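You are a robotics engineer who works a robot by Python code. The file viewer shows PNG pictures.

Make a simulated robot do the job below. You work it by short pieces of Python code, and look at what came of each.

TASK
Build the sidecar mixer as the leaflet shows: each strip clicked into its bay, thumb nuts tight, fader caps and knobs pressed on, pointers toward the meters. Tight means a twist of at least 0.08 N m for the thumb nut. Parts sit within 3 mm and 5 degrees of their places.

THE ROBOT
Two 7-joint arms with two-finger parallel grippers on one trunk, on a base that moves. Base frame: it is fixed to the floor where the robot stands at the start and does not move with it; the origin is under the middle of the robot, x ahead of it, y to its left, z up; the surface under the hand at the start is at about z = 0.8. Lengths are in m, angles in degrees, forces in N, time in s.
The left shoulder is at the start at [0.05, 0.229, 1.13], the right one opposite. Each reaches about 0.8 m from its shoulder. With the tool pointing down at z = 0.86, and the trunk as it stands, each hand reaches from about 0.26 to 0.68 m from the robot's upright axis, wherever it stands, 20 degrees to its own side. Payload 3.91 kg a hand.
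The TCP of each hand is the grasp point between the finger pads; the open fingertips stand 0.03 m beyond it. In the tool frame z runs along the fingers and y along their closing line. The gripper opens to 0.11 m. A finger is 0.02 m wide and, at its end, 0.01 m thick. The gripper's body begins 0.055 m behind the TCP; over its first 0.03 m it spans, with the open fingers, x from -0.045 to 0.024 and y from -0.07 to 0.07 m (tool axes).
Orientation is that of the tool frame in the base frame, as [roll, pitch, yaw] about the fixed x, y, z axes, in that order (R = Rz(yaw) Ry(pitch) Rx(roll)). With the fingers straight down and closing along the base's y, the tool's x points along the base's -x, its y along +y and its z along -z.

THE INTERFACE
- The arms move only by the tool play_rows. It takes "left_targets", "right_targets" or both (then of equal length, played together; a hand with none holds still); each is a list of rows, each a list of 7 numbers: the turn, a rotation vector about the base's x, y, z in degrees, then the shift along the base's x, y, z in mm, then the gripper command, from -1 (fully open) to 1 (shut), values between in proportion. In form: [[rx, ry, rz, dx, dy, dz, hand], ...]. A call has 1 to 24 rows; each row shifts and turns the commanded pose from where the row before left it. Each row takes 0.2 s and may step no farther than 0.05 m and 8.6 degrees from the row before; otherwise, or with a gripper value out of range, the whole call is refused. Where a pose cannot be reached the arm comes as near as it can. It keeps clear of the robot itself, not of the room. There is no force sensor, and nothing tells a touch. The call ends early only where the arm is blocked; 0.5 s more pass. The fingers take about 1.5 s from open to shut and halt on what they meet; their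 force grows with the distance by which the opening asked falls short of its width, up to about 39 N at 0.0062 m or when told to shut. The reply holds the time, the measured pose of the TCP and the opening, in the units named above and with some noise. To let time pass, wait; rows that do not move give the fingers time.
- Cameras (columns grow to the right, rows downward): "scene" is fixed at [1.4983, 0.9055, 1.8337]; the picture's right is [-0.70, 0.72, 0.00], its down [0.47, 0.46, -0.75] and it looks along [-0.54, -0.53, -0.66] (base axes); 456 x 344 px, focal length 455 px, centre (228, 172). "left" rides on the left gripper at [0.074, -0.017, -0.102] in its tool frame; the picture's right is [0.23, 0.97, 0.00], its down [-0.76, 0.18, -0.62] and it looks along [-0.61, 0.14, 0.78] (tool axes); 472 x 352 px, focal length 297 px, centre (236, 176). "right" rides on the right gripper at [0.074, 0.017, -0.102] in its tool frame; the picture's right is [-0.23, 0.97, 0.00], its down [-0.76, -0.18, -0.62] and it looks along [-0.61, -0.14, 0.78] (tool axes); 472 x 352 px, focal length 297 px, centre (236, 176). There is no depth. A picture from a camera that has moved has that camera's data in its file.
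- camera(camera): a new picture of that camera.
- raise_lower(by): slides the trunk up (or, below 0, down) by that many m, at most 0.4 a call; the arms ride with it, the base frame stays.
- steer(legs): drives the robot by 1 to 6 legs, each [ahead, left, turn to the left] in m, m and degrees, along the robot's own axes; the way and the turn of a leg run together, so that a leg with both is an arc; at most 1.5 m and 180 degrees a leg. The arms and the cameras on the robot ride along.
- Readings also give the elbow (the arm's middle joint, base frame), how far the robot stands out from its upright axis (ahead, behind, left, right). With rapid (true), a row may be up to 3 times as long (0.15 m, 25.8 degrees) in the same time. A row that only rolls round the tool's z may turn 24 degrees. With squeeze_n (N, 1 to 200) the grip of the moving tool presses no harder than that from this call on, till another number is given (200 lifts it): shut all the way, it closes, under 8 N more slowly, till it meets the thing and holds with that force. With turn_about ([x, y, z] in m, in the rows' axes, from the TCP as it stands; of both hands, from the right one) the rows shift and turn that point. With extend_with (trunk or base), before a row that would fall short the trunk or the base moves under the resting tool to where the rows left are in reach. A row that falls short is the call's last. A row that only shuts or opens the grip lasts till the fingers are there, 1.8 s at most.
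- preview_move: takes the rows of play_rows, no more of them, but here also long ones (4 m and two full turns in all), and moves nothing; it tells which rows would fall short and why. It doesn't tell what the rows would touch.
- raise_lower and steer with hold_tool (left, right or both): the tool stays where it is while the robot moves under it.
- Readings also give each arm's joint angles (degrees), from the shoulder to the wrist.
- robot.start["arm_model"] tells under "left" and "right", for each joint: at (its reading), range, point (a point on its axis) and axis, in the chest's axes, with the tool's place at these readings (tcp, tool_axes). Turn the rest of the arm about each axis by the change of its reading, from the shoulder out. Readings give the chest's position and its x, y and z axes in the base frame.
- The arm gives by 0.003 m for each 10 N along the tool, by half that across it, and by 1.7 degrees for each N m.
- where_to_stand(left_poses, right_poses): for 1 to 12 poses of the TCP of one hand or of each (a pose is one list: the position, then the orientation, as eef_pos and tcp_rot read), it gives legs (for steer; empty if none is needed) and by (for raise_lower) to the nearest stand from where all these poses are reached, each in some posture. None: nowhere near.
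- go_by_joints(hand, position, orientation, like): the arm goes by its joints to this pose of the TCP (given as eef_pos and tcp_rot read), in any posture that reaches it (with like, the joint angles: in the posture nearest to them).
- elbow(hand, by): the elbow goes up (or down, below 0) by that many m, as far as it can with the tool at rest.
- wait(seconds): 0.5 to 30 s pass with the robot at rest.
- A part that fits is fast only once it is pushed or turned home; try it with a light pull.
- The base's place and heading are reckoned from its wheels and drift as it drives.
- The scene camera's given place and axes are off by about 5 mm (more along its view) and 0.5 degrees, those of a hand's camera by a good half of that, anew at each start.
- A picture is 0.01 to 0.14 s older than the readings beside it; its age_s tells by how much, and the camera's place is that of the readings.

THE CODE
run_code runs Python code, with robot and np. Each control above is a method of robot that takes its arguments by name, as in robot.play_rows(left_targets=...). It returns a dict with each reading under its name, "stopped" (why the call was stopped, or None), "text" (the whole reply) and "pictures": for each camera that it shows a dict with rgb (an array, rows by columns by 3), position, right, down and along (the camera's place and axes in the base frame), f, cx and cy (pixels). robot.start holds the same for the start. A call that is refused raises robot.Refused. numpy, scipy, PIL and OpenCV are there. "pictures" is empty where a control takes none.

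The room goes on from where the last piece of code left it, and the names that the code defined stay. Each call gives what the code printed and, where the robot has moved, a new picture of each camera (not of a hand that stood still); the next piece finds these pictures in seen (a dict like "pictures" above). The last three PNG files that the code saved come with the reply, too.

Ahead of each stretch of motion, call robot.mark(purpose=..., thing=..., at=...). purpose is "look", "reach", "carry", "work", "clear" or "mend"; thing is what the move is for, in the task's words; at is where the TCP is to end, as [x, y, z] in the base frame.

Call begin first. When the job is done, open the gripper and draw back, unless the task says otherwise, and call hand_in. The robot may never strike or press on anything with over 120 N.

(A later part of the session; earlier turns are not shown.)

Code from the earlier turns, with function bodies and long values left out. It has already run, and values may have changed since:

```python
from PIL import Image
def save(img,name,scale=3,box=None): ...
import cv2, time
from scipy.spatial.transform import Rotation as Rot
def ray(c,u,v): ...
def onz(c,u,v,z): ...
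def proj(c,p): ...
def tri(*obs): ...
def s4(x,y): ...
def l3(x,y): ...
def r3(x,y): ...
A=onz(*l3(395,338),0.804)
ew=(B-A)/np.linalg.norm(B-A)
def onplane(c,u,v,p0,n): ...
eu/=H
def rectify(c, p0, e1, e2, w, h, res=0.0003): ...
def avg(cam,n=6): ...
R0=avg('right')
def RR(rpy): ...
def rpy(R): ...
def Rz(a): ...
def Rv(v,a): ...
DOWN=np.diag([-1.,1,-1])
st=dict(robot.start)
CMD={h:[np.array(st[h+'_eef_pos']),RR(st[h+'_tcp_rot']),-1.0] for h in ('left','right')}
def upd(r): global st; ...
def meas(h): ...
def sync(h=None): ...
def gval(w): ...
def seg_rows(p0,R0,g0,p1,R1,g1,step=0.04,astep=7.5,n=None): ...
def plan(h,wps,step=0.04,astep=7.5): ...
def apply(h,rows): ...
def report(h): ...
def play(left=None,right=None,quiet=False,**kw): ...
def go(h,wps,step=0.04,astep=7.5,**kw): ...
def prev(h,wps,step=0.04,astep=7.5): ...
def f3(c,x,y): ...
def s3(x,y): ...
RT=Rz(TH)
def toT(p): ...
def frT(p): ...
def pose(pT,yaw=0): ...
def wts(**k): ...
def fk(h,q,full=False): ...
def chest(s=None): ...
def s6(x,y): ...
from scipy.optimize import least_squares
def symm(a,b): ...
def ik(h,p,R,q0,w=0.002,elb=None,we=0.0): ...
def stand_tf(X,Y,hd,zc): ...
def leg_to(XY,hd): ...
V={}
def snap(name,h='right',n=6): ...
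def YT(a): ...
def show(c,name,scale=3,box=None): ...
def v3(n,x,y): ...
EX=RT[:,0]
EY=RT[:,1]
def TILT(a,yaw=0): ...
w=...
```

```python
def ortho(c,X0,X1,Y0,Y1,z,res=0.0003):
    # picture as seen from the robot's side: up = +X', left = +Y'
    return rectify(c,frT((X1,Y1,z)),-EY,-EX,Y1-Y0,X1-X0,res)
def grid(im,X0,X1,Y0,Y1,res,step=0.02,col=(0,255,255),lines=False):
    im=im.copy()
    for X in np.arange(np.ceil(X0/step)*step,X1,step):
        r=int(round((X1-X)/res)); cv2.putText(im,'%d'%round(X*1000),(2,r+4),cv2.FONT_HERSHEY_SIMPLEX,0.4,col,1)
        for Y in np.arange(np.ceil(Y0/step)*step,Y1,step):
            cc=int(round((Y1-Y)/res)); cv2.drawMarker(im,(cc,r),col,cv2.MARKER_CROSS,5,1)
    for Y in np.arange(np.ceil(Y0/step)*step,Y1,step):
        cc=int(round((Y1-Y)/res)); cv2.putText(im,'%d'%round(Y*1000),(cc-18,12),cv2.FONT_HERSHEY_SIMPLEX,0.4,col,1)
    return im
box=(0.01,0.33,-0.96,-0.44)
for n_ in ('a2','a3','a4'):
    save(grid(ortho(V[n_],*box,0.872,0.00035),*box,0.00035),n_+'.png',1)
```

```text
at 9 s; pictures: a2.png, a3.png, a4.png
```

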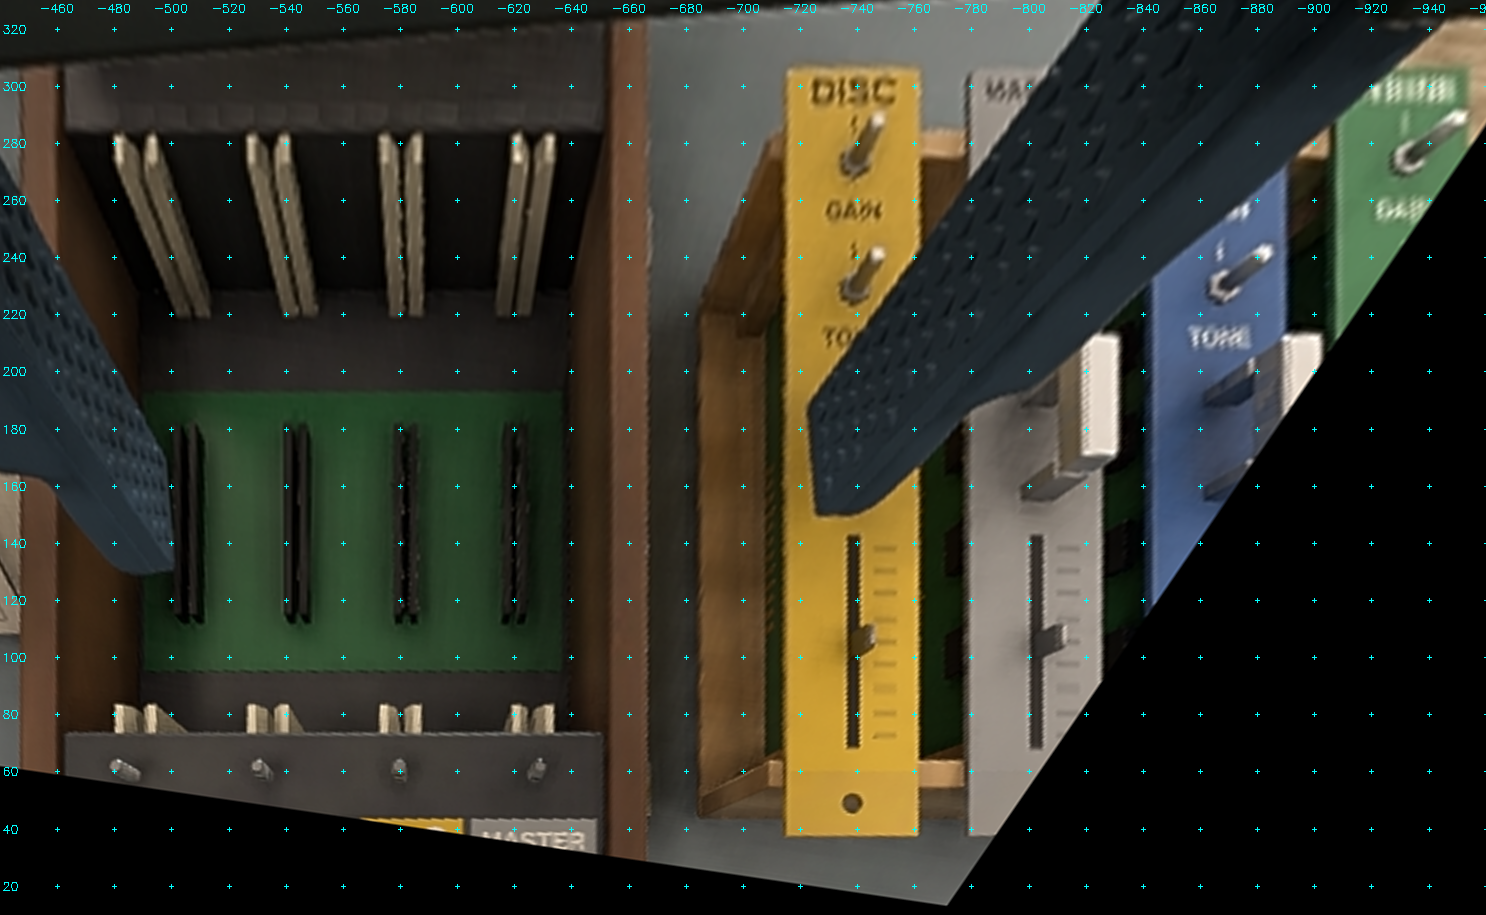

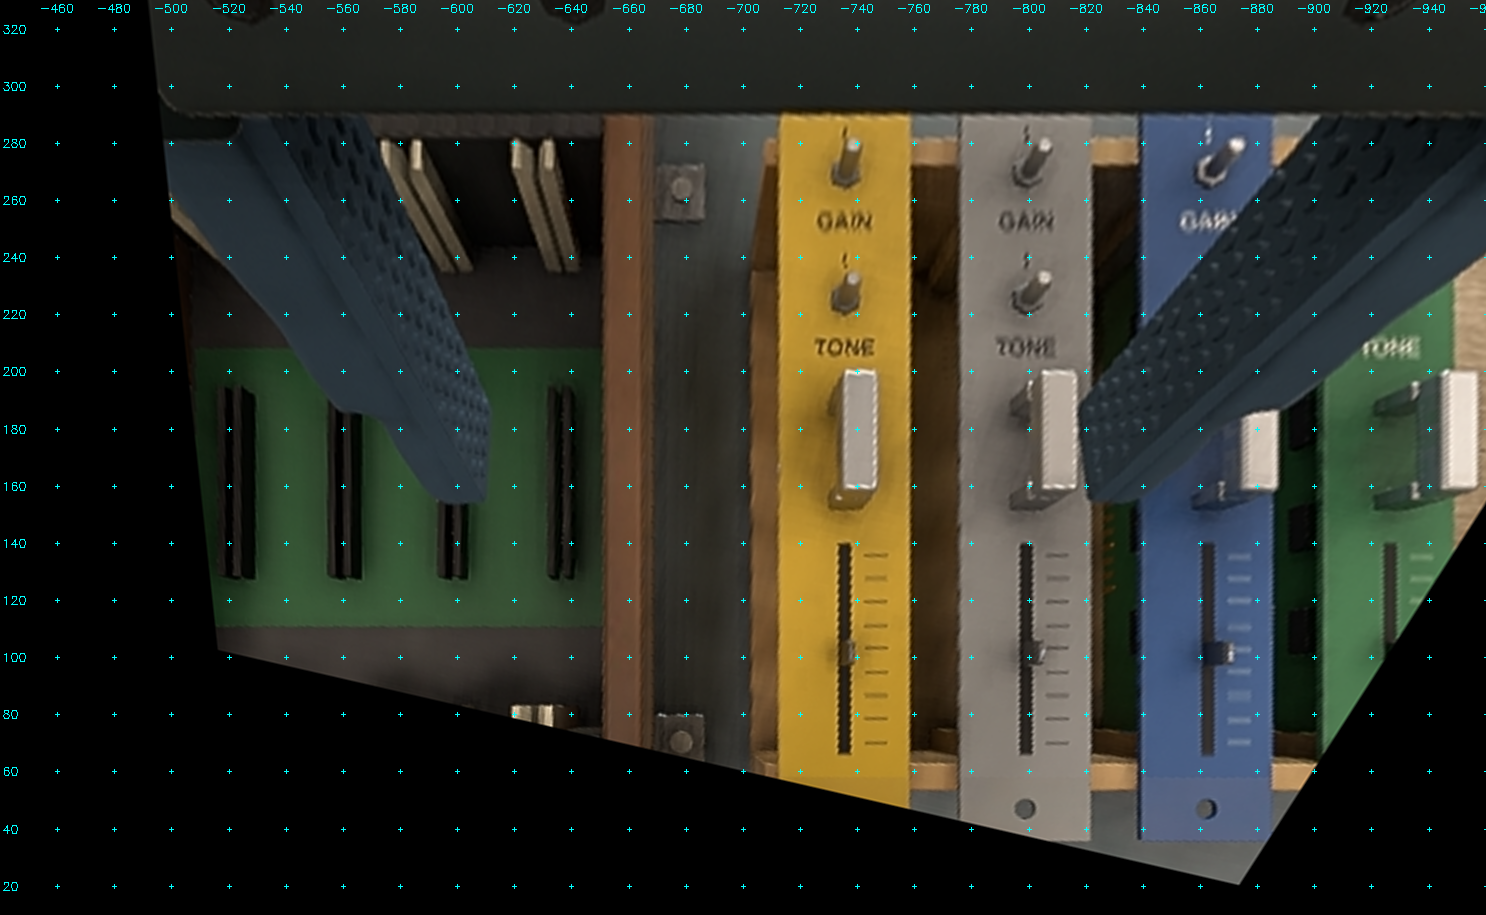

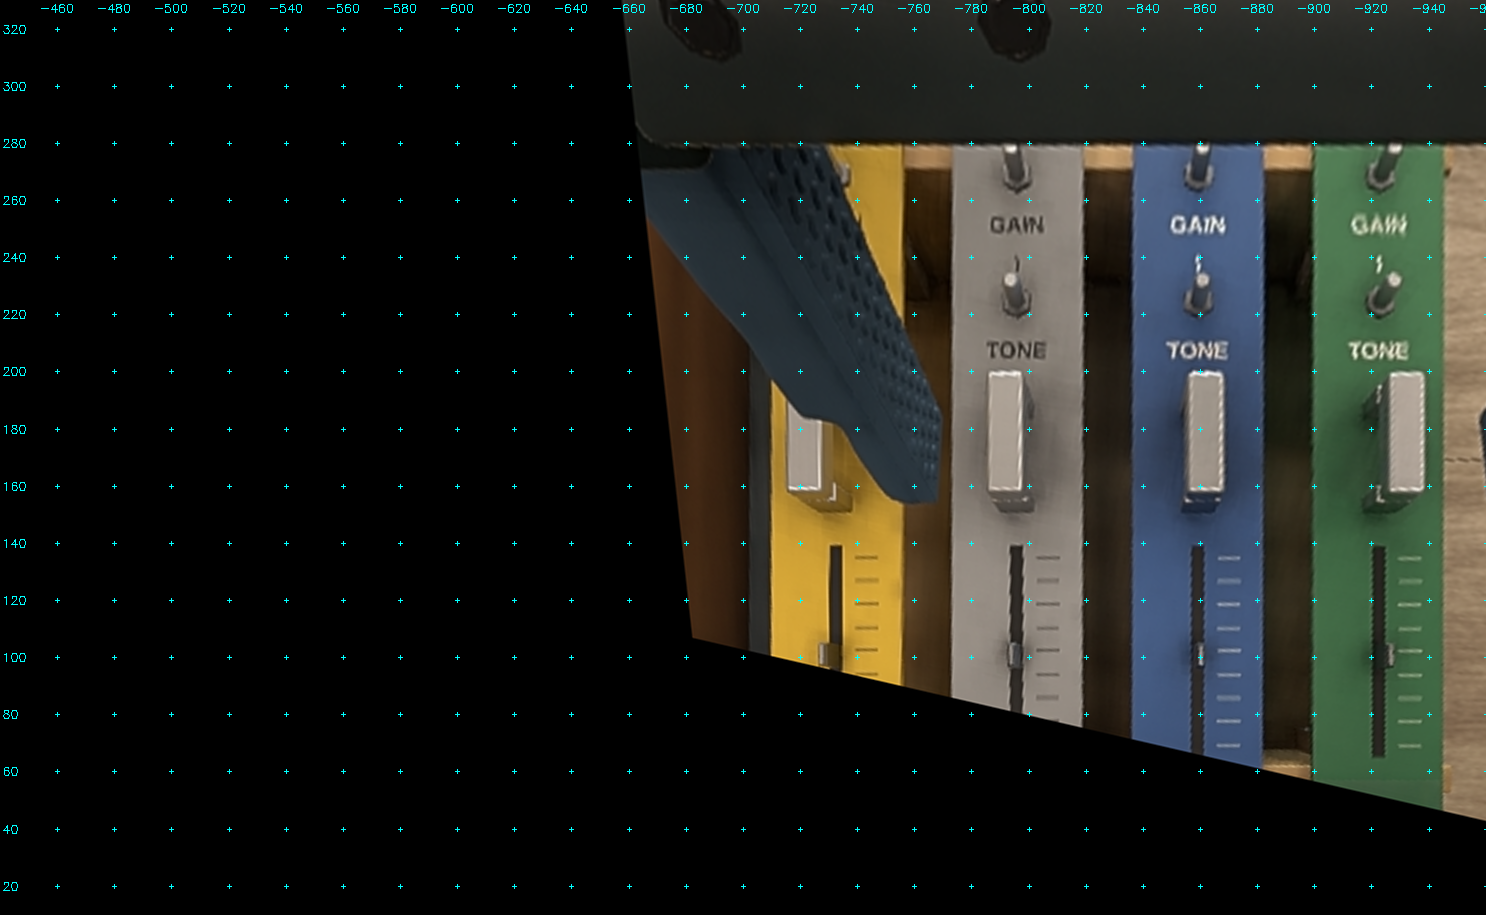

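```python
V['r0']=dict(R0); V['r0']['st']=robot.start; V['r0']['h']='right'
MASK=np.zeros((352,472),np.uint8)
for poly in ([(0,850),(25,815),(75,780),(225,545),(270,525),(330,425),(385,420),(428,510),(325,775),(1185,640),(1038,395),(1038,280),(1090,265),(1130,280),(1185,348),(1240,350),(1416,530),(1416,1056),(0,1056)],):
    cv2.fillPoly(MASK,[np.round(np.array(poly)/3).astype(np.int32)],255)
def patch(c,X,e1,e2,hs,res):
    k=int(round(hs/res)); a=np.arange(-k,k+1)*res
    G=X+a[None,:,None]*e1+a[:,None,None]*e2
    uv=proj(c,G).astype(np.float32)-0.5
    im=cv2.remap(c['rgb'].astype(np.float32),uv[...,0],uv[...,1],cv2.INTER_CUBIC,borderMode=cv2.BORDER_REPLICATE)
    m=cv2.remap(c.get('mask',MASK),uv[...,0],uv[...,1],cv2.INTER_NEAREST,borderValue=255)
    return im,m
def subpix(M):
    _,v,_,(x,y)=cv2.minMaxLoc(M)
    if x in(0,M.shape[1]-1) or y in (0,M.shape[0]-1): return None
    g=np.array([M[y,x+1]-M[y,x-1],M[y+1,x]-M[y-1,x]])/2
    Hh=np.array([[M[y,x+1]+M[y,x-1]-2*v,(M[y+1,x+1]+M[y-1,x-1]-M[y+1,x-1]-M[y-1,x+1])/4],[0,M[y+1,x]+M[y-1,x]-2*v]]);Hh[1,0]=Hh[0,1]
    try: d=-np.linalg.solve(Hh,g)
    except Exception: d=np.zeros(2)
    if np.abs(d).max()>1: d=np.zeros(2)
    return np.array([x,y])+d,v
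def match(cams,X,e1,e2,hs=0.008,srch=0.005,res=0.00025,thr=0.8):
    vis={}
    for n_,c in cams.items():
        if (X-c['position'])@c['along']<0.02: continue
        im,m=patch(c,X,e1,e2,hs,res)
        if m.max()==0: vis[n_]=(np.linalg.norm(X-c['position']),im)
    if len(vis)<2: return {}
    ref=min(vis,key=lambda k:vis[k][0]); out={ref:proj(cams[ref],X)}
    T=cv2.GaussianBlur(vis[ref][1],(0,0),1.5); ks=int(round((hs+srch)/res))-int(round(hs/res))
    for n_ in vis:
        if n_==ref: continue
        im,_=patch(cams[n_],X,e1,e2,hs+srch,res)
        s=subpix(cv2.matchTemplate(cv2.GaussianBlur(im,(0,0),1.5),T,cv2.TM_CCOEFF_NORMED))
        if s and s[1]>thr:
            d=(s[0]-ks)*res; out[n_]=proj(cams[n_],X+d[0]*e1+d[1]*e2)
    return out if len(out)>1 else {}
def toolpose(c,src):
    s=c['st'];h=c['h']
    if src=='fk':
        cp,cR=chest(s); p,R=fk(h,s[h+'_joint angles']); return cp+cR@p,cR@R
    if src=='read': return np.array(s[h+'_eef_pos']),RR(s[h+'_tcp_rot'])
    if src=='cam':
        Rc=Rot.from_matrix(np.stack([c['right'],c['down'],c['along']],1)).as_matrix(); R=Rc@NOM[h][1].T
        return c['position']-R@NOM[h][0],R
    if src=='mix':
        a=[toolpose(c,k) for k in ('fk','read','cam')]
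        return np.mean([x[0] for x in a],0),Rot.from_matrix([x[1] for x in a]).mean().as_matrix()
def mk(al,rt):
    al=np.array(al)/np.linalg.norm(al); rt=np.array(rt); rt=rt-al*(al@rt); rt/=np.linalg.norm(rt); return np.stack([rt,np.cross(al,rt),al],1)
NOM={'right':(np.array([0.074,0.0173,-0.102]),mk([-0.6068,-0.1415,0.782],[-0.227,0.9739,0])),'left':(np.array([0.074,-0.0173,-0.102]),mk([-0.6068,0.1415,0.782],[0.227,0.9739,0]))}
def campose(c,tp,m,d=None):
    p,R=tp; h=c['h']
    if d is not None: p=p+d[:3]; R=Rot.from_rotvec(d[3:]).as_matrix()@R
    Rc=R@Rot.from_rotvec(m[3:6]).as_matrix()@NOM[h][1]
    o=dict(c); o.update(position=p+R@(NOM[h][0]+m[:3]),right=Rc[:,0],down=Rc[:,1],along=Rc[:,2]); o['tp']=(p,R)
    return o
seeds=[]
for Y in (-0.735,-0.798,-0.861,-0.924):
    for (X,dy,hs) in [(0.047,0,.007),(0.067,0,.008),(0.078,-0.008,.008),(0.119,-0.008,.008),(0.137,-0.003,.008),(0.208,0,.008),(0.251,0,.008),(0.297,0,.009),(0.037,0.022,.005),(0.037,-0.022,.005)]:
        seeds.append((frT((X,Y+dy,0.876)),EX,EY,hs))
for p in [(0.118,-0.648,0.807),(0.118,-0.464,0.807),(0.243,-0.648,0.807),(0.243,-0.464,0.807)]: seeds.append((frT(p),EX,EY,0.005))
for Y in (-0.486,-0.533,-0.58,-0.627):
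    seeds.append((frT((0.036,Y,0.874)),EX,EY,0.008)); seeds.append((frT((0.043,Y-0.0235,0.874)),EX,EY,0.006))
    seeds.append((frT((0.079,Y,0.868)),EX,EY,0.008)); seeds.append((frT((0.281,Y,0.868)),EX,EY,0.008))
    seeds.append((frT((0.138,Y,0.815)),EX,EY,0.008)); seeds.append((frT((0.222,Y,0.815)),EX,EY,0.008))
for (a,b) in [(0.05,0.035),(0.075,0.085),(0.11,0.085),(0.06,0.13),(0.09,0.14),(0.02,0.168),(0.19,0.05),(0.22,0.06),(0.005,0.005),(0.143,0.094)]:
    seeds.append((A+ew*a+eu*b,ew,eu,0.012))
for p in [(0.044,-0.316,0.818),(0.045,-0.256,0.818),(0.094,-0.372,0.812),(0.075,-0.68,0.806),(0.31,-0.68,0.806)]: seeds.append((frT(p),EX,EY,0.009))
names=['a0','a1','a2','a3','a4','r0']
def run_ba(names,seeds,src,obs,sig=(0.0005,0.001),free=('r0',),m0=None,verbose=True):
    tps={n_:toolpose(V[n_],src) for n_ in names}
    idx=[i for i,o in enumerate(obs) if len(o)>1]; nv=len(names)
    X0=np.array([seeds[i][0] for i in idx])
    oi={n_:[j for j,i in enumerate(idx) if n_ in obs[i]] for n_ in names}; ou={n_:np.array([obs[idx[j]][n_] for j in oi[n_]]).reshape(-1,2) for n_ in names}
    def cams(x): return {n_:campose(V[n_],tps[n_],x[:6],x[6+6*k:12+6*k]) for k,n_ in enumerate(names)}
    def f(x):
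        cs=cams(x); X=x[6+6*nv:].reshape(-1,3); r=[]
        for n_ in names: r.append(((proj(cs[n_],X[oi[n_]])-ou[n_])/0.2).ravel())
        r.append(x[:3]/0.003);r.append(x[3:6]/0.005)
        for k,n_ in enumerate(names):
            s=np.r_[[sig[0]]*3,[sig[1]]*3]
            if n_ in free: s=np.r_[0.01,0.01,sig[0],sig[1],sig[1],0.02]
            r.append(x[6+6*k:12+6*k]/s)
        return np.concatenate(r)
    r=least_squares(f,np.r_[np.zeros(6+6*nv),X0.ravel()],loss='soft_l1',x_scale=0.001,max_nfev=40)
    x=r.x; no=sum(2*len(v) for v in oi.values())
    if verbose:
        print(src,'cost',round(r.cost,1),'nobs',no//2,'med px',np.median(np.abs(r.fun[:no]))*0.2,'mount mm',x[:3]*1000,'deg',np.degrees(x[3:6]))
        for k,n_ in enumerate(names): print('  ',n_,len(oi[n_]),np.round(x[6+6*k:9+6*k]*1000,2),np.round(np.degrees(x[9+6*k:12+6*k]),2))
    return cams(x),dict(zip(idx,x[6+6*nv:].reshape(-1,3))),x[:6]
cams={n_:V[n_] for n_ in names}
t0=time.time()
obs=[match(cams,*s) for s in seeds]
cams,X,m=run_ba(names,seeds,'cam',obs)
seeds2=[(X.get(i,s[0]),)+s[1:] if np.linalg.norm(X.get(i,s[0])-s[0])<0.012 else s for i,s in enumerate(seeds)]
obs=[match(cams,*s,srch=0.002) for s in seeds2]
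for src in ('cam','fk','read'): cams,X,m=run_ba(names,seeds2,src,obs)
print(time.time()-t0)
```

```text
cam cost 76.9 nobs 123 med px 0.048622921397679875 mount mm [ 1.9218 -0.6837  0.3647] deg [-0.1026  0.1498  0.1317]
   a0 13 [-0.08  0.04 -0.27] [-0.02  0.02 -0.  ]
   a1 22 [ 0.25 -0.28  0.43] [ 0.03 -0.07 -0.07]
   a2 29 [-0.12  0.26 -0.32] [ 0.17  0.02 -0.02]
   a3 26 [-0.17  0.1  -0.15] [-0.    0.01  0.07]
   a4 10 [ 0.13 -0.14  0.25] [-0.   -0.01  0.01]
   r0 23 [0.45 2.81 0.1 ] [-0.06  0.01  0.67]
cam cost 35.9 nobs 134 med px 0.03887692434884826 mount mm [ 2.5942 -0.1355  0.768 ] deg [-0.0687  0.0027  0.1543]
   a0 11 [-0.12  0.06 -0.17] [-0.    0.01 -0.01]
   a1 21 [ 0.27 -0.32  0.48] [ 0.01 -0.05 -0.05]
   a2 28 [-0.04  0.4  -0.53] [ 0.09  0.01 -0.01]
   a3 26 [-0.13  0.06 -0.25] [-0.01  0.01  0.07]
   a4 14 [ 0.05 -0.18  0.91] [-0.01  0.    0.02]
   r0 34 [ 0.16  2.83 -0.04] [-0.02  0.01  0.73]
fk cost 30.7 nobs 134 med px 0.03804905312047424 mount mm [2.0938 0.0439 0.2428] deg [-0.0458 -0.1585 -0.0131]
   a0 11 [ 0.14 -0.14 -0.27] [-0.01  0.   -0.03]
   a1 21 [-0.28  0.15  0.3 ] [ 0.01 -0.    0.04]
   a2 28 [ 0.14 -0.19 -0.07] [ 0.03 -0.   -0.02]
   a3 26 [ 0.03  0.35 -0.17] [-0.01 -0.    0.04]
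   a4 14 [-0.06 -0.13  0.03] [-0.    0.01 -0.02]
   r0 34 [0.88 2.71 0.19] [-0.02 -0.01  0.71]
read cost 34.9 nobs 134 med px 0.04102956856165463 mount mm [0.2762 0.7554 1.9843] deg [0.024  0.0412 0.0001]
   a0 11 [-0.01 -0.26 -0.15] [-0.    0.02 -0.03]
   a1 21 [0.04 0.53 0.34] [ 0.02 -0.04  0.04]
   a2 28 [0.24 0.18 0.24] [ 0.05 -0.02 -0.03]
   a3 26 [-0.52  0.05 -0.26] [-0.01  0.01  0.07]
   a4 14 [ 0.12 -0.5   0.24] [-0.01  0.01 -0.02]
   r0 34 [ 0.47  1.42 -0.46] [-0.04  0.01  0.7 ]
20.197396993637085
at 9 s; pictures: none, as the robot has not moved
```

```python
cams,X,MNT=run_ba(names,seeds2,'fk',obs,sig=(0.0003,0.0007))
for i,x in X.items(): print(i,np.round(toT(x)*1000,1),list(obs[i].keys()))
def toolcam(h='right',m=None):
    m=MNT if m is None else m
    c=dict(V['a4']); c['h']=h
    return campose(c,(np.zeros(3),np.eye(3)),m)
tc=toolcam()
for (x,y,s) in [(375,430,-1),(420,512,-1),(1046,287,1),(1047,390,1)]:
    print(onplane(tc,x/3,y/3,np.array([0,s*0.055,0]),np.array([0,1.,0]))*1000)
im1=np.array(Image.fromarray(V['a4']['rgb']).crop((90,130,160,200)).resize((700,700),Image.BICUBIC))
im2=np.array(Image.fromarray(V['a0']['rgb']).crop((335,80,405,150)).resize((700,700),Image.BICUBIC))
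save(np.clip(np.hstack([im1,im2]).astype(float)*1.6,0,255),'f.png',1)
box=(0.02,0.31,-0.68,-0.44)
save(np.hstack([grid(ortho(cams[k],*box,0.869,0.0003),*box,0.0003) for k in('a1','a2')]),'g.png',1)
```

```text
fk cost 32.7 nobs 134 med px 0.03908663422859604 mount mm [2.3715 0.4079 0.3724] deg [-0.0331 -0.1866 -0.0292]
   a0 11 [ 0.1  -0.08 -0.16] [-0.   -0.   -0.03]
   a1 21 [-0.23  0.14  0.25] [0.   0.   0.04]
   a2 28 [ 0.12 -0.19 -0.04] [ 0.02 -0.   -0.02]
   a3 26 [ 0.02  0.27 -0.14] [0.   0.   0.03]
   a4 14 [-0.04 -0.09  0.04] [-0.    0.   -0.02]
   r0 34 [0.92 2.62 0.09] [-0.01 -0.01  0.72]
0 [  46.  -732.2  875.1] ['a2', 'r0']
1 [  66.6 -733.7  875.4] ['a3', 'a2', 'r0']
2 [  77.5 -741.6  875.7] ['a3', 'a2', 'r0']
3 [ 118.9 -741.9  876.1] ['a4', 'a2', 'a3', 'r0']
4 [ 136.6 -737.   876.2] ['a4', 'a3', 'r0']
5 [ 206.2 -733.2  876.7] ['a3', 'a1']
6 [ 248.8 -733.   877. ] ['a3', 'a1', 'a2']
7 [ 292.  -731.6  877.1] ['a2', 'a1']
8 [  36.  -710.2  875.6] ['a2', 'r0']
9 [  36.2 -754.4  874.4] ['a2', 'r0']
10 [  46.8 -796.2  875.2] ['a3', 'r0']
11 [  66.7 -796.1  875.7] ['a3', 'r0']
12 [  77.7 -803.8  876.3] ['a3', 'r0']
13 [ 119.  -804.7  876.3] ['a4', 'a2', 'a3', 'r0']
14 [ 136.7 -799.9  876.4] ['a4', 'a2', 'a3', 'r0']
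15 [ 207.6 -796.7  876.5] ['a4', 'a3']
16 [ 250.4 -796.6  876.7] ['a4', 'a3']
18 [  36.  -772.4  875.6] ['a2', 'r0']
19 [  39.9 -818.   875.2] ['a3', 'r0']
20 [  46.9 -858.3  875.9] ['a3', 'r0']
21 [  66.8 -858.5  875.9] ['a3', 'r0']
22 [  80.6 -867.   876.8] ['a4', 'a3']
23 [ 119.3 -867.5  876.7] ['a4', 'a3']
24 [ 136.8 -862.6  876.3] ['a4', 'a3', 'r0']
25 [ 207.4 -859.4  876.8] ['a4', 'a2']
26 [ 252.2 -858.3  878. ] ['a4', 'r0']
31 [  70.  -921.8  876.5] ['a4', 'r0']
34 [ 136.9 -925.2  876.8] ['a4', 'a3']
36 [ 252.4 -920.8  878. ] ['a4', 'r0']
41 [ 115.7 -464.6  808.9] ['a2', 'a1']
46 [  77.3 -486.7  869.4] ['a2', 'a1', 'r0']
47 [ 275.2 -486.8  870.4] ['a2', 'a0', 'a1', 'r0']
49 [ 221.  -484.9  813.7] ['a2', 'a3']
52 [  77.3 -532.6  868.9] ['a2', 'a1']
53 [ 275.4 -532.8  870.3] ['a2', 'a0', 'a1', 'r0']
54 [ 138.  -531.1  812. ] ['a2', 'a1', 'a3']
55 [ 218.1 -532.7  816.4] ['a2', 'a1', 'r0']
57 [  45.3 -602.4  872.2] ['a2', 'r0']
58 [  77.4 -578.9  869.2] ['a2', 'a1', 'r0']
59 [ 275.4 -579.   870.1] ['a2', 'a0', 'a1', 'r0']
60 [ 138.  -577.6  808.9] ['a3', 'r0']
61 [ 219.3 -578.7  814.4] ['a2', 'a0', 'a1']
63 [  42.3 -648.8  872.6] ['a2', 'r0']
64 [  77.3 -625.2  869.6] ['a2', 'a1', 'r0']
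65 [ 277.9 -626.6  870.3] ['a2', 'r0']
66 [ 138.3 -624.8  806.8] ['a3', 'a1', 'a2', 'r0']
67 [ 224.2 -625.5  811.6] ['a3', 'a0']
71 [ 199.7 -364.4  921.1] ['a1', 'a0']
72 [ 204.6 -334.9  929.3] ['a1', 'a0']
73 [ 218.  -403.5  953.3] ['a1', 'a0']
78 [  44.2 -317.2  817.4] ['a1', 'a0']
79 [  46.1 -257.9  819.7] ['a1', 'a0']
80 [  93.1 -373.7  813.5] ['a1', 'a0', 'r0']
81 [  74.6 -678.9  804.2] ['a3', 'r0']
[ 10.1577 -55.      25.76  ]
[ -7.7198 -55.      25.7492]
[10.1955 55.     26.4716]
[-7.5789 55.     25.6621]
at 9 s; pictures: f.png, g.png
```

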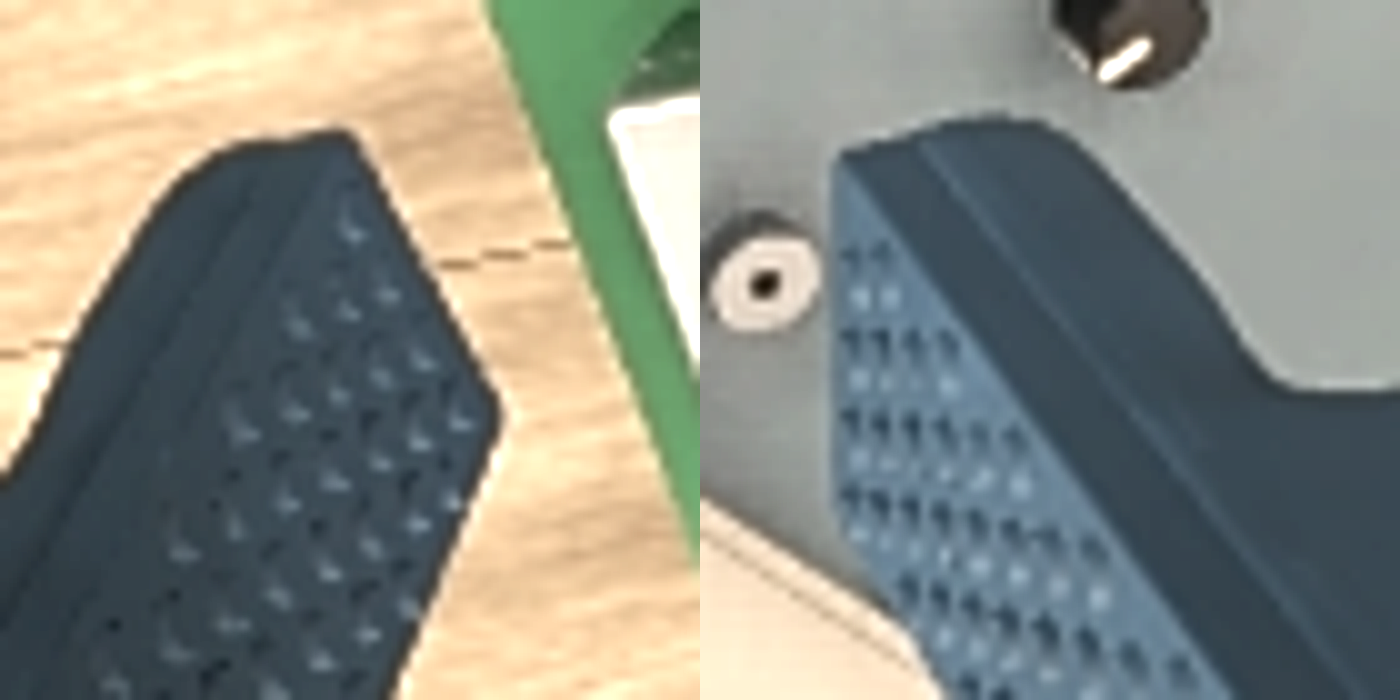

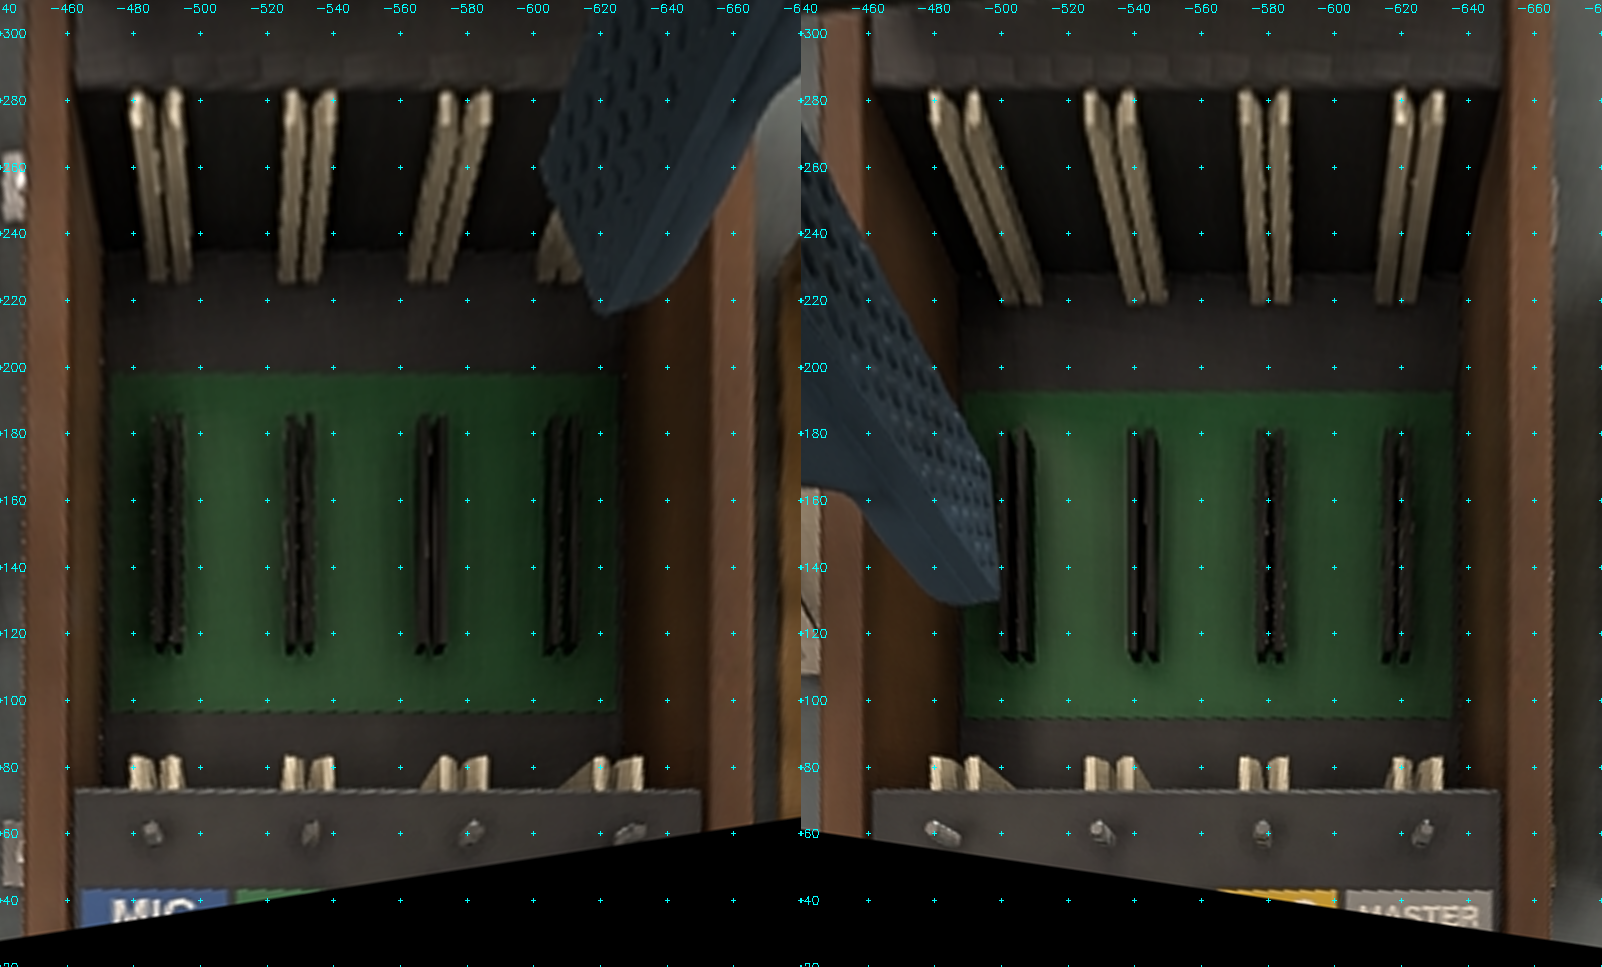

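```python
def run_ba(names,seeds,src,obs,sig=(0.0003,0.0007),free=('r0',),planes=(),verbose=True,mprior=None):
    tps={n_:toolpose(V[n_],src) for n_ in names}
    idx=[i for i,o in enumerate(obs) if len(o)>1]; nv=len(names)
    X0=np.array([seeds[i][0] for i in idx])
    pl=[[idx.index(i) for i in g if i in idx] for g in planes]
    oi={n_:[j for j,i in enumerate(idx) if n_ in obs[i]] for n_ in names}; ou={n_:np.array([obs[idx[j]][n_] for j in oi[n_]]).reshape(-1,2) for n_ in names}
    m0,ms=mprior if mprior else (np.zeros(6),np.r_[[0.003]*3,[0.005]*3])
    def cams(x): return {n_:campose(V[n_],tps[n_],x[:6],x[6+6*k:12+6*k]) for k,n_ in enumerate(names)}
    def f(x):
        cs=cams(x); X=x[6+6*nv:].reshape(-1,3); r=[]
        for n_ in names: r.append(((proj(cs[n_],X[oi[n_]])-ou[n_])/0.15).ravel())
        r.append((x[:6]-m0)/ms)
        for k,n_ in enumerate(names):
            s=np.r_[[sig[0]]*3,[sig[1]]*3]
            if n_ in free: s=np.r_[0.01,0.01,sig[0],sig[1],sig[1],0.02]
            r.append(x[6+6*k:12+6*k]/s)
        for g in pl: r.append((X[g,2]-X[g,2].mean())/0.0002)
        return np.concatenate(r)
    r=least_squares(f,np.r_[m0,np.zeros(6*nv),X0.ravel()],loss='soft_l1',x_scale=0.001,max_nfev=40)
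    x=r.x; no=sum(2*len(v) for v in oi.values())
    if verbose:
        print(src,'cost',round(r.cost,1),'nobs',no//2,'med px',np.median(np.abs(r.fun[:no]))*0.15,'mount mm',x[:3]*1000,'deg',np.degrees(x[3:6]))
        for k,n_ in enumerate(names): print('  ',n_,len(oi[n_]),np.round(x[6+6*k:9+6*k]*1000,2),np.round(np.degrees(x[9+6*k:12+6*k]),2))
        Xr=x[6+6*nv:].reshape(-1,3); print('planes',[round(Xr[g,2].mean(),4) for g in pl])
    return cams(x),dict(zip(idx,x[6+6*nv:].reshape(-1,3))),x[:6]
seeds2=[(X.get(i,s[0]),)+s[1:] for i,s in enumerate(seeds)]
obs=[match(cams,*s,srch=0.0015) for s in seeds2]
planes=[[i for i in range(40) if i%10 in (1,2,3,4,5,6,7)],[46,47,52,53,58,59,64,65]]
cams,X,MNT=run_ba(names,seeds2,'fk',obs,planes=planes)
def tile(ims,ncol):
    h=max(i.shape[0] for i in ims);w=max(i.shape[1] for i in ims)
    out=np.zeros((h*((len(ims)+ncol-1)//ncol),w*ncol,3),np.uint8)
    for k,i in enumerate(ims): out[h*(k//ncol):h*(k//ncol)+i.shape[0],w*(k%ncol):w*(k%ncol)+i.shape[1]]=i
    return out
def zoom(c,pT,hs=0.012,res=0.00007,step=0.002,gain=1.0,label=''):
    X,Y,z=pT; im=ortho(c,X-hs,X+hs,Y-hs,Y+hs,z,res); im=np.clip(im*float(gain),0,255).astype(np.uint8)
    n=im.shape[0]; k=int(hs/step)
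    for a in range(-k,k+1):
        for b in range(-k,k+1):
            cv2.circle(im,(int(round((hs+a*step)/res)),int(round((hs+b*step)/res))),2 if a==0 and b==0 else 1,(255,0,255) if (a==0 or b==0) else (0,255,255),-1)
    cv2.putText(im,label+' %.1f %.1f %.1f'%(X*1e3,Y*1e3,z*1e3),(3,14),cv2.FONT_HERSHEY_SIMPLEX,0.45,(255,255,255),1)
    return im
BAY=[-0.4862,-0.5327,-0.5792,-0.6257]
save(tile([zoom(cams[k],(0.060,Y,z),gain=1.8,label=k) for z in (0.872,0.884) for k in('a1','a2') for Y in BAY][:16],4),'g.png',1)
save(tile([zoom(cams[k],(0.047,Y,0.8762),label=k) for k,Y in (('a2',-0.733),('a3',-0.796),('a3',-0.859),('r0',-0.922))]+[zoom(cams[k],(0.17,Y,0.900),0.024,0.00014,0.004,label=k) for k,Y in (('a3',-0.733),('a3',-0.796),('a4',-0.796),('a2',-0.796),('a4',-0.859),('a4',-0.922),('a3',-0.922))],4),'h.png',1)
```

```text
fk cost 52.2 nobs 133 med px 0.04602984412918687 mount mm [ 1.688  -0.7022  0.3464] deg [-0.1222 -0.0458 -0.0385]
   a0 10 [ 0.14 -0.07 -0.19] [ 0.01 -0.   -0.04]
   a1 21 [-0.33  0.05  0.26] [ 0.01 -0.01  0.05]
   a2 28 [ 0.13 -0.19  0.  ] [ 0.02  0.02 -0.02]
   a3 26 [ 0.05  0.4  -0.18] [-0.01 -0.01  0.03]
   a4 14 [-0.07 -0.06 -0.07] [ 0.    0.01 -0.01]
   r0 34 [1.32 2.53 0.22] [-0.02 -0.    0.7 ]
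planes [np.float64(0.8757), np.float64(0.8693)]
at 9 s; pictures: g.png, h.png
```

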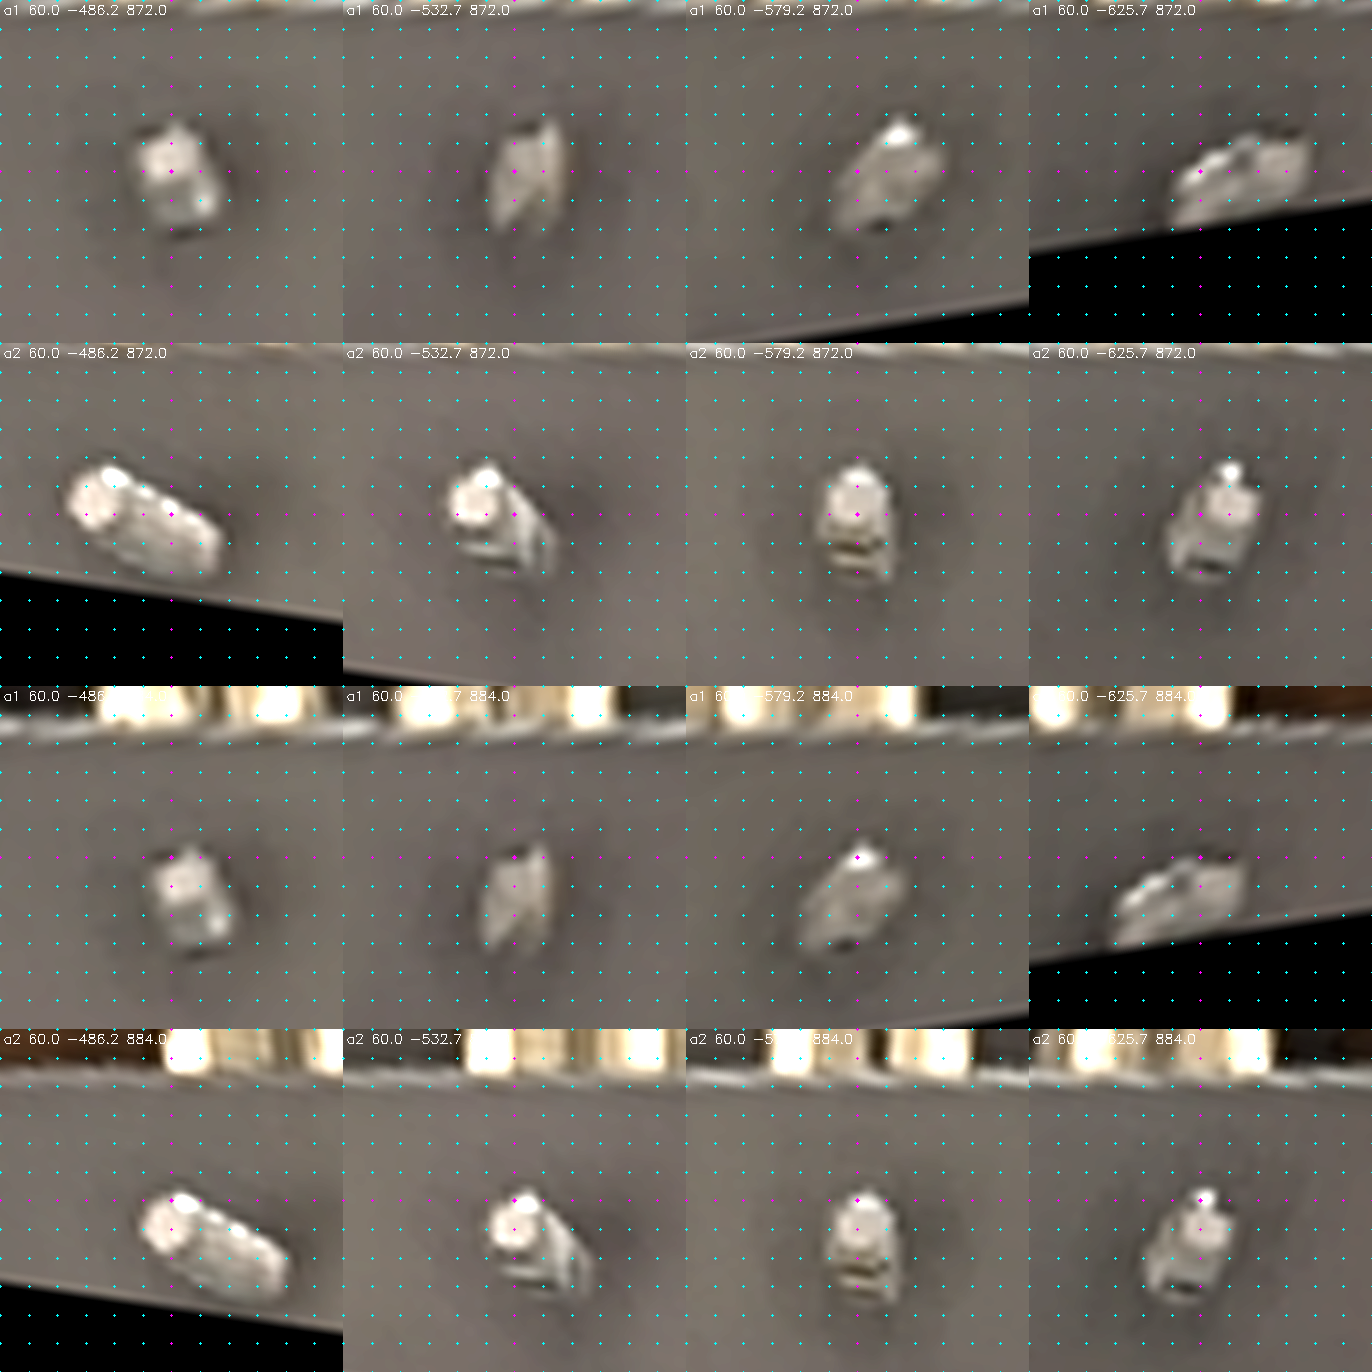

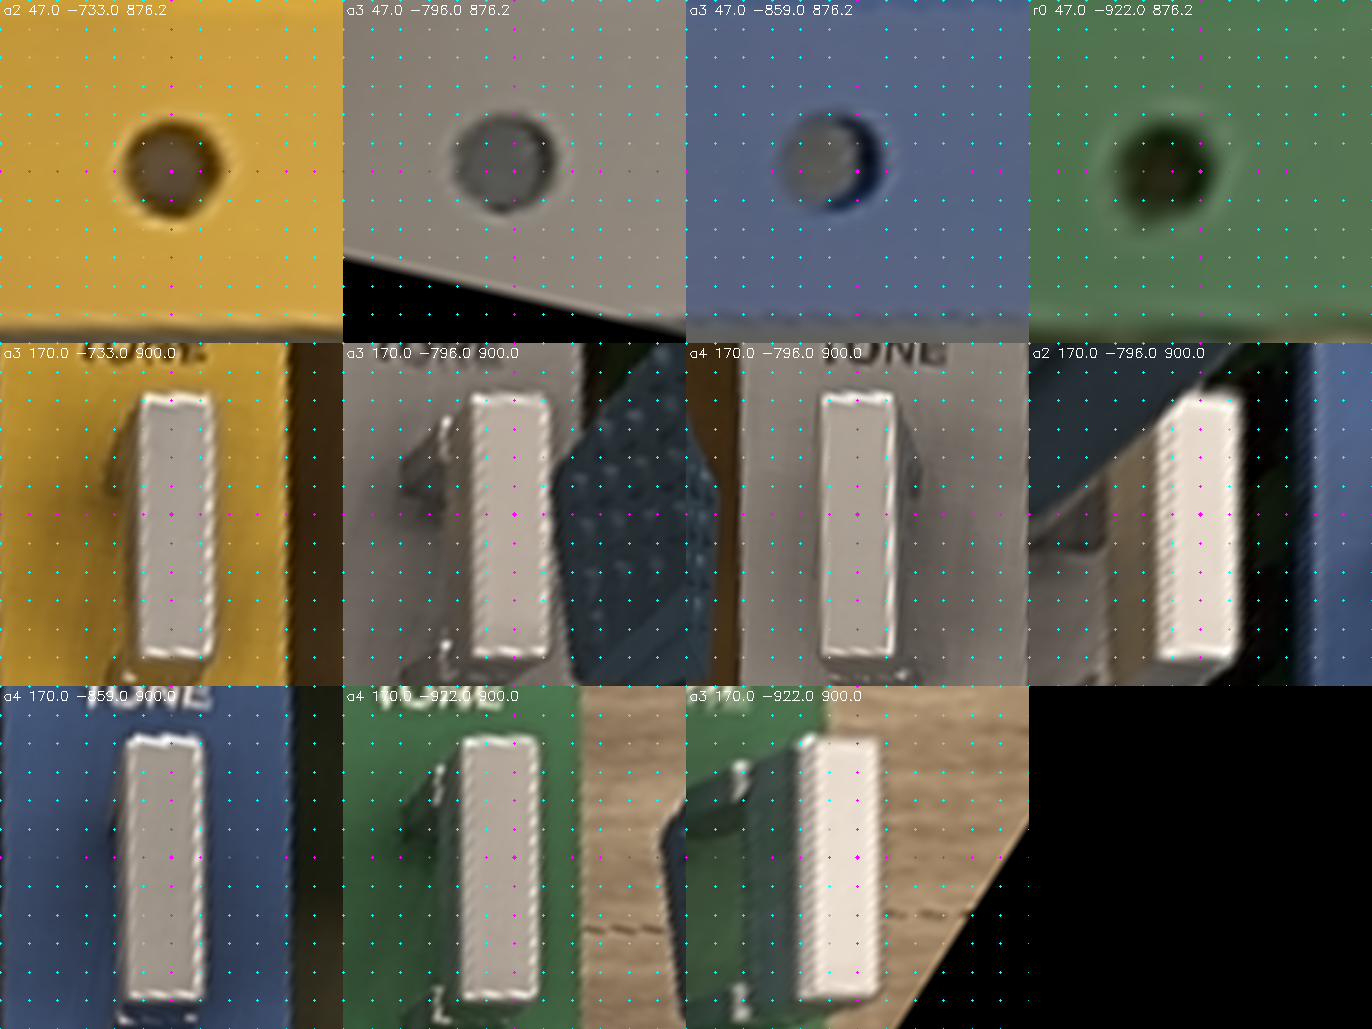

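```python
def fkp(h='right',s=None):
    s=s or st; cp,cR=chest(s); p,R=fk(h,s[h+'_joint angles']); return cp+cR@p,cR@R
def rel(h,wps):
    # waypoints are given for the measured (joint-angle) pose; turn them into commanded ones
    p,R=fkp(h); dp=CMD[h][0]-p; dR=CMD[h][1]@R.T; out=[]
    for w in wps:
        w=dict(w)
        if w.get('p') is not None: w['p']=np.array(w['p'])+dp
        if w.get('R') is not None: w['R']=dR@w['R']
        out.append(w)
    return out
def tilt_of(R):
    v=RT.T@Rot.from_matrix(R@YT(0).T).as_rotvec(degrees=True); return v
def where(h='right',want=None):
    p,R=fkp(h); Rr=RT.T@R@DOWN.T
    e=Rot.from_matrix(Rr).as_euler('zyx',degrees=True)
    s='T mm %s yaw %.2f tiltY %.2f tiltX %.2f open %.1f q %s t %.1f'%(np.round(toT(p)*1000,1),e[0],e[1],e[2],st[h+'_opening']*1000,np.round(st[h+'_joint angles']).astype(int),st['time'])
    if want is not None: s+=' err '+str(np.round(RT.T@(p-want)*1000,1))
    print(s, st['stopped'] or '')
def mv(wps,h='right',step=0.04,astep=7.5,closed=True,**kw):
    w=rel(h,wps) if closed else wps
    r=go(h,w,step,astep,quiet=True,**kw)
    last=[x['p'] for x in wps if x.get('p') is not None]
    where(h,last[-1] if last else None); return r
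def cam(name,m=None):
    c=V[name]; return campose(c,toolpose(c,'fk'),MNT if m is None else m)
def mark(purpose,thing,p): robot.mark(purpose=purpose,thing=thing,at=[round(float(x),4) for x in p])
where()
HB=frT((0.1683,-0.858,0.908))
mark('reach','blue strip',HB)
mv([dict(p=HB+[0,0,0.035],R=YT(0),g=gval(0.036))],step=0.02,astep=3)
snap('a5'); show(V['a5'],'a5.png')
```

```text
T mm [ 141.7 -849.8 1000.3] yaw 0.12 tiltY 12.05 tiltX 0.11 open 110.1 q [  84  132  -74  132  -70  104 -132] t 8.7 
T mm [ 167.5 -857.4  943.5] yaw 0.19 tiltY 0.09 tiltX -0.08 open 36.2 q [  81  136  -86  135  -87   84 -135] t 10.1 err [-0.8  0.6  0.5]
at 10 s; pictures: scene, right, a5.png
```

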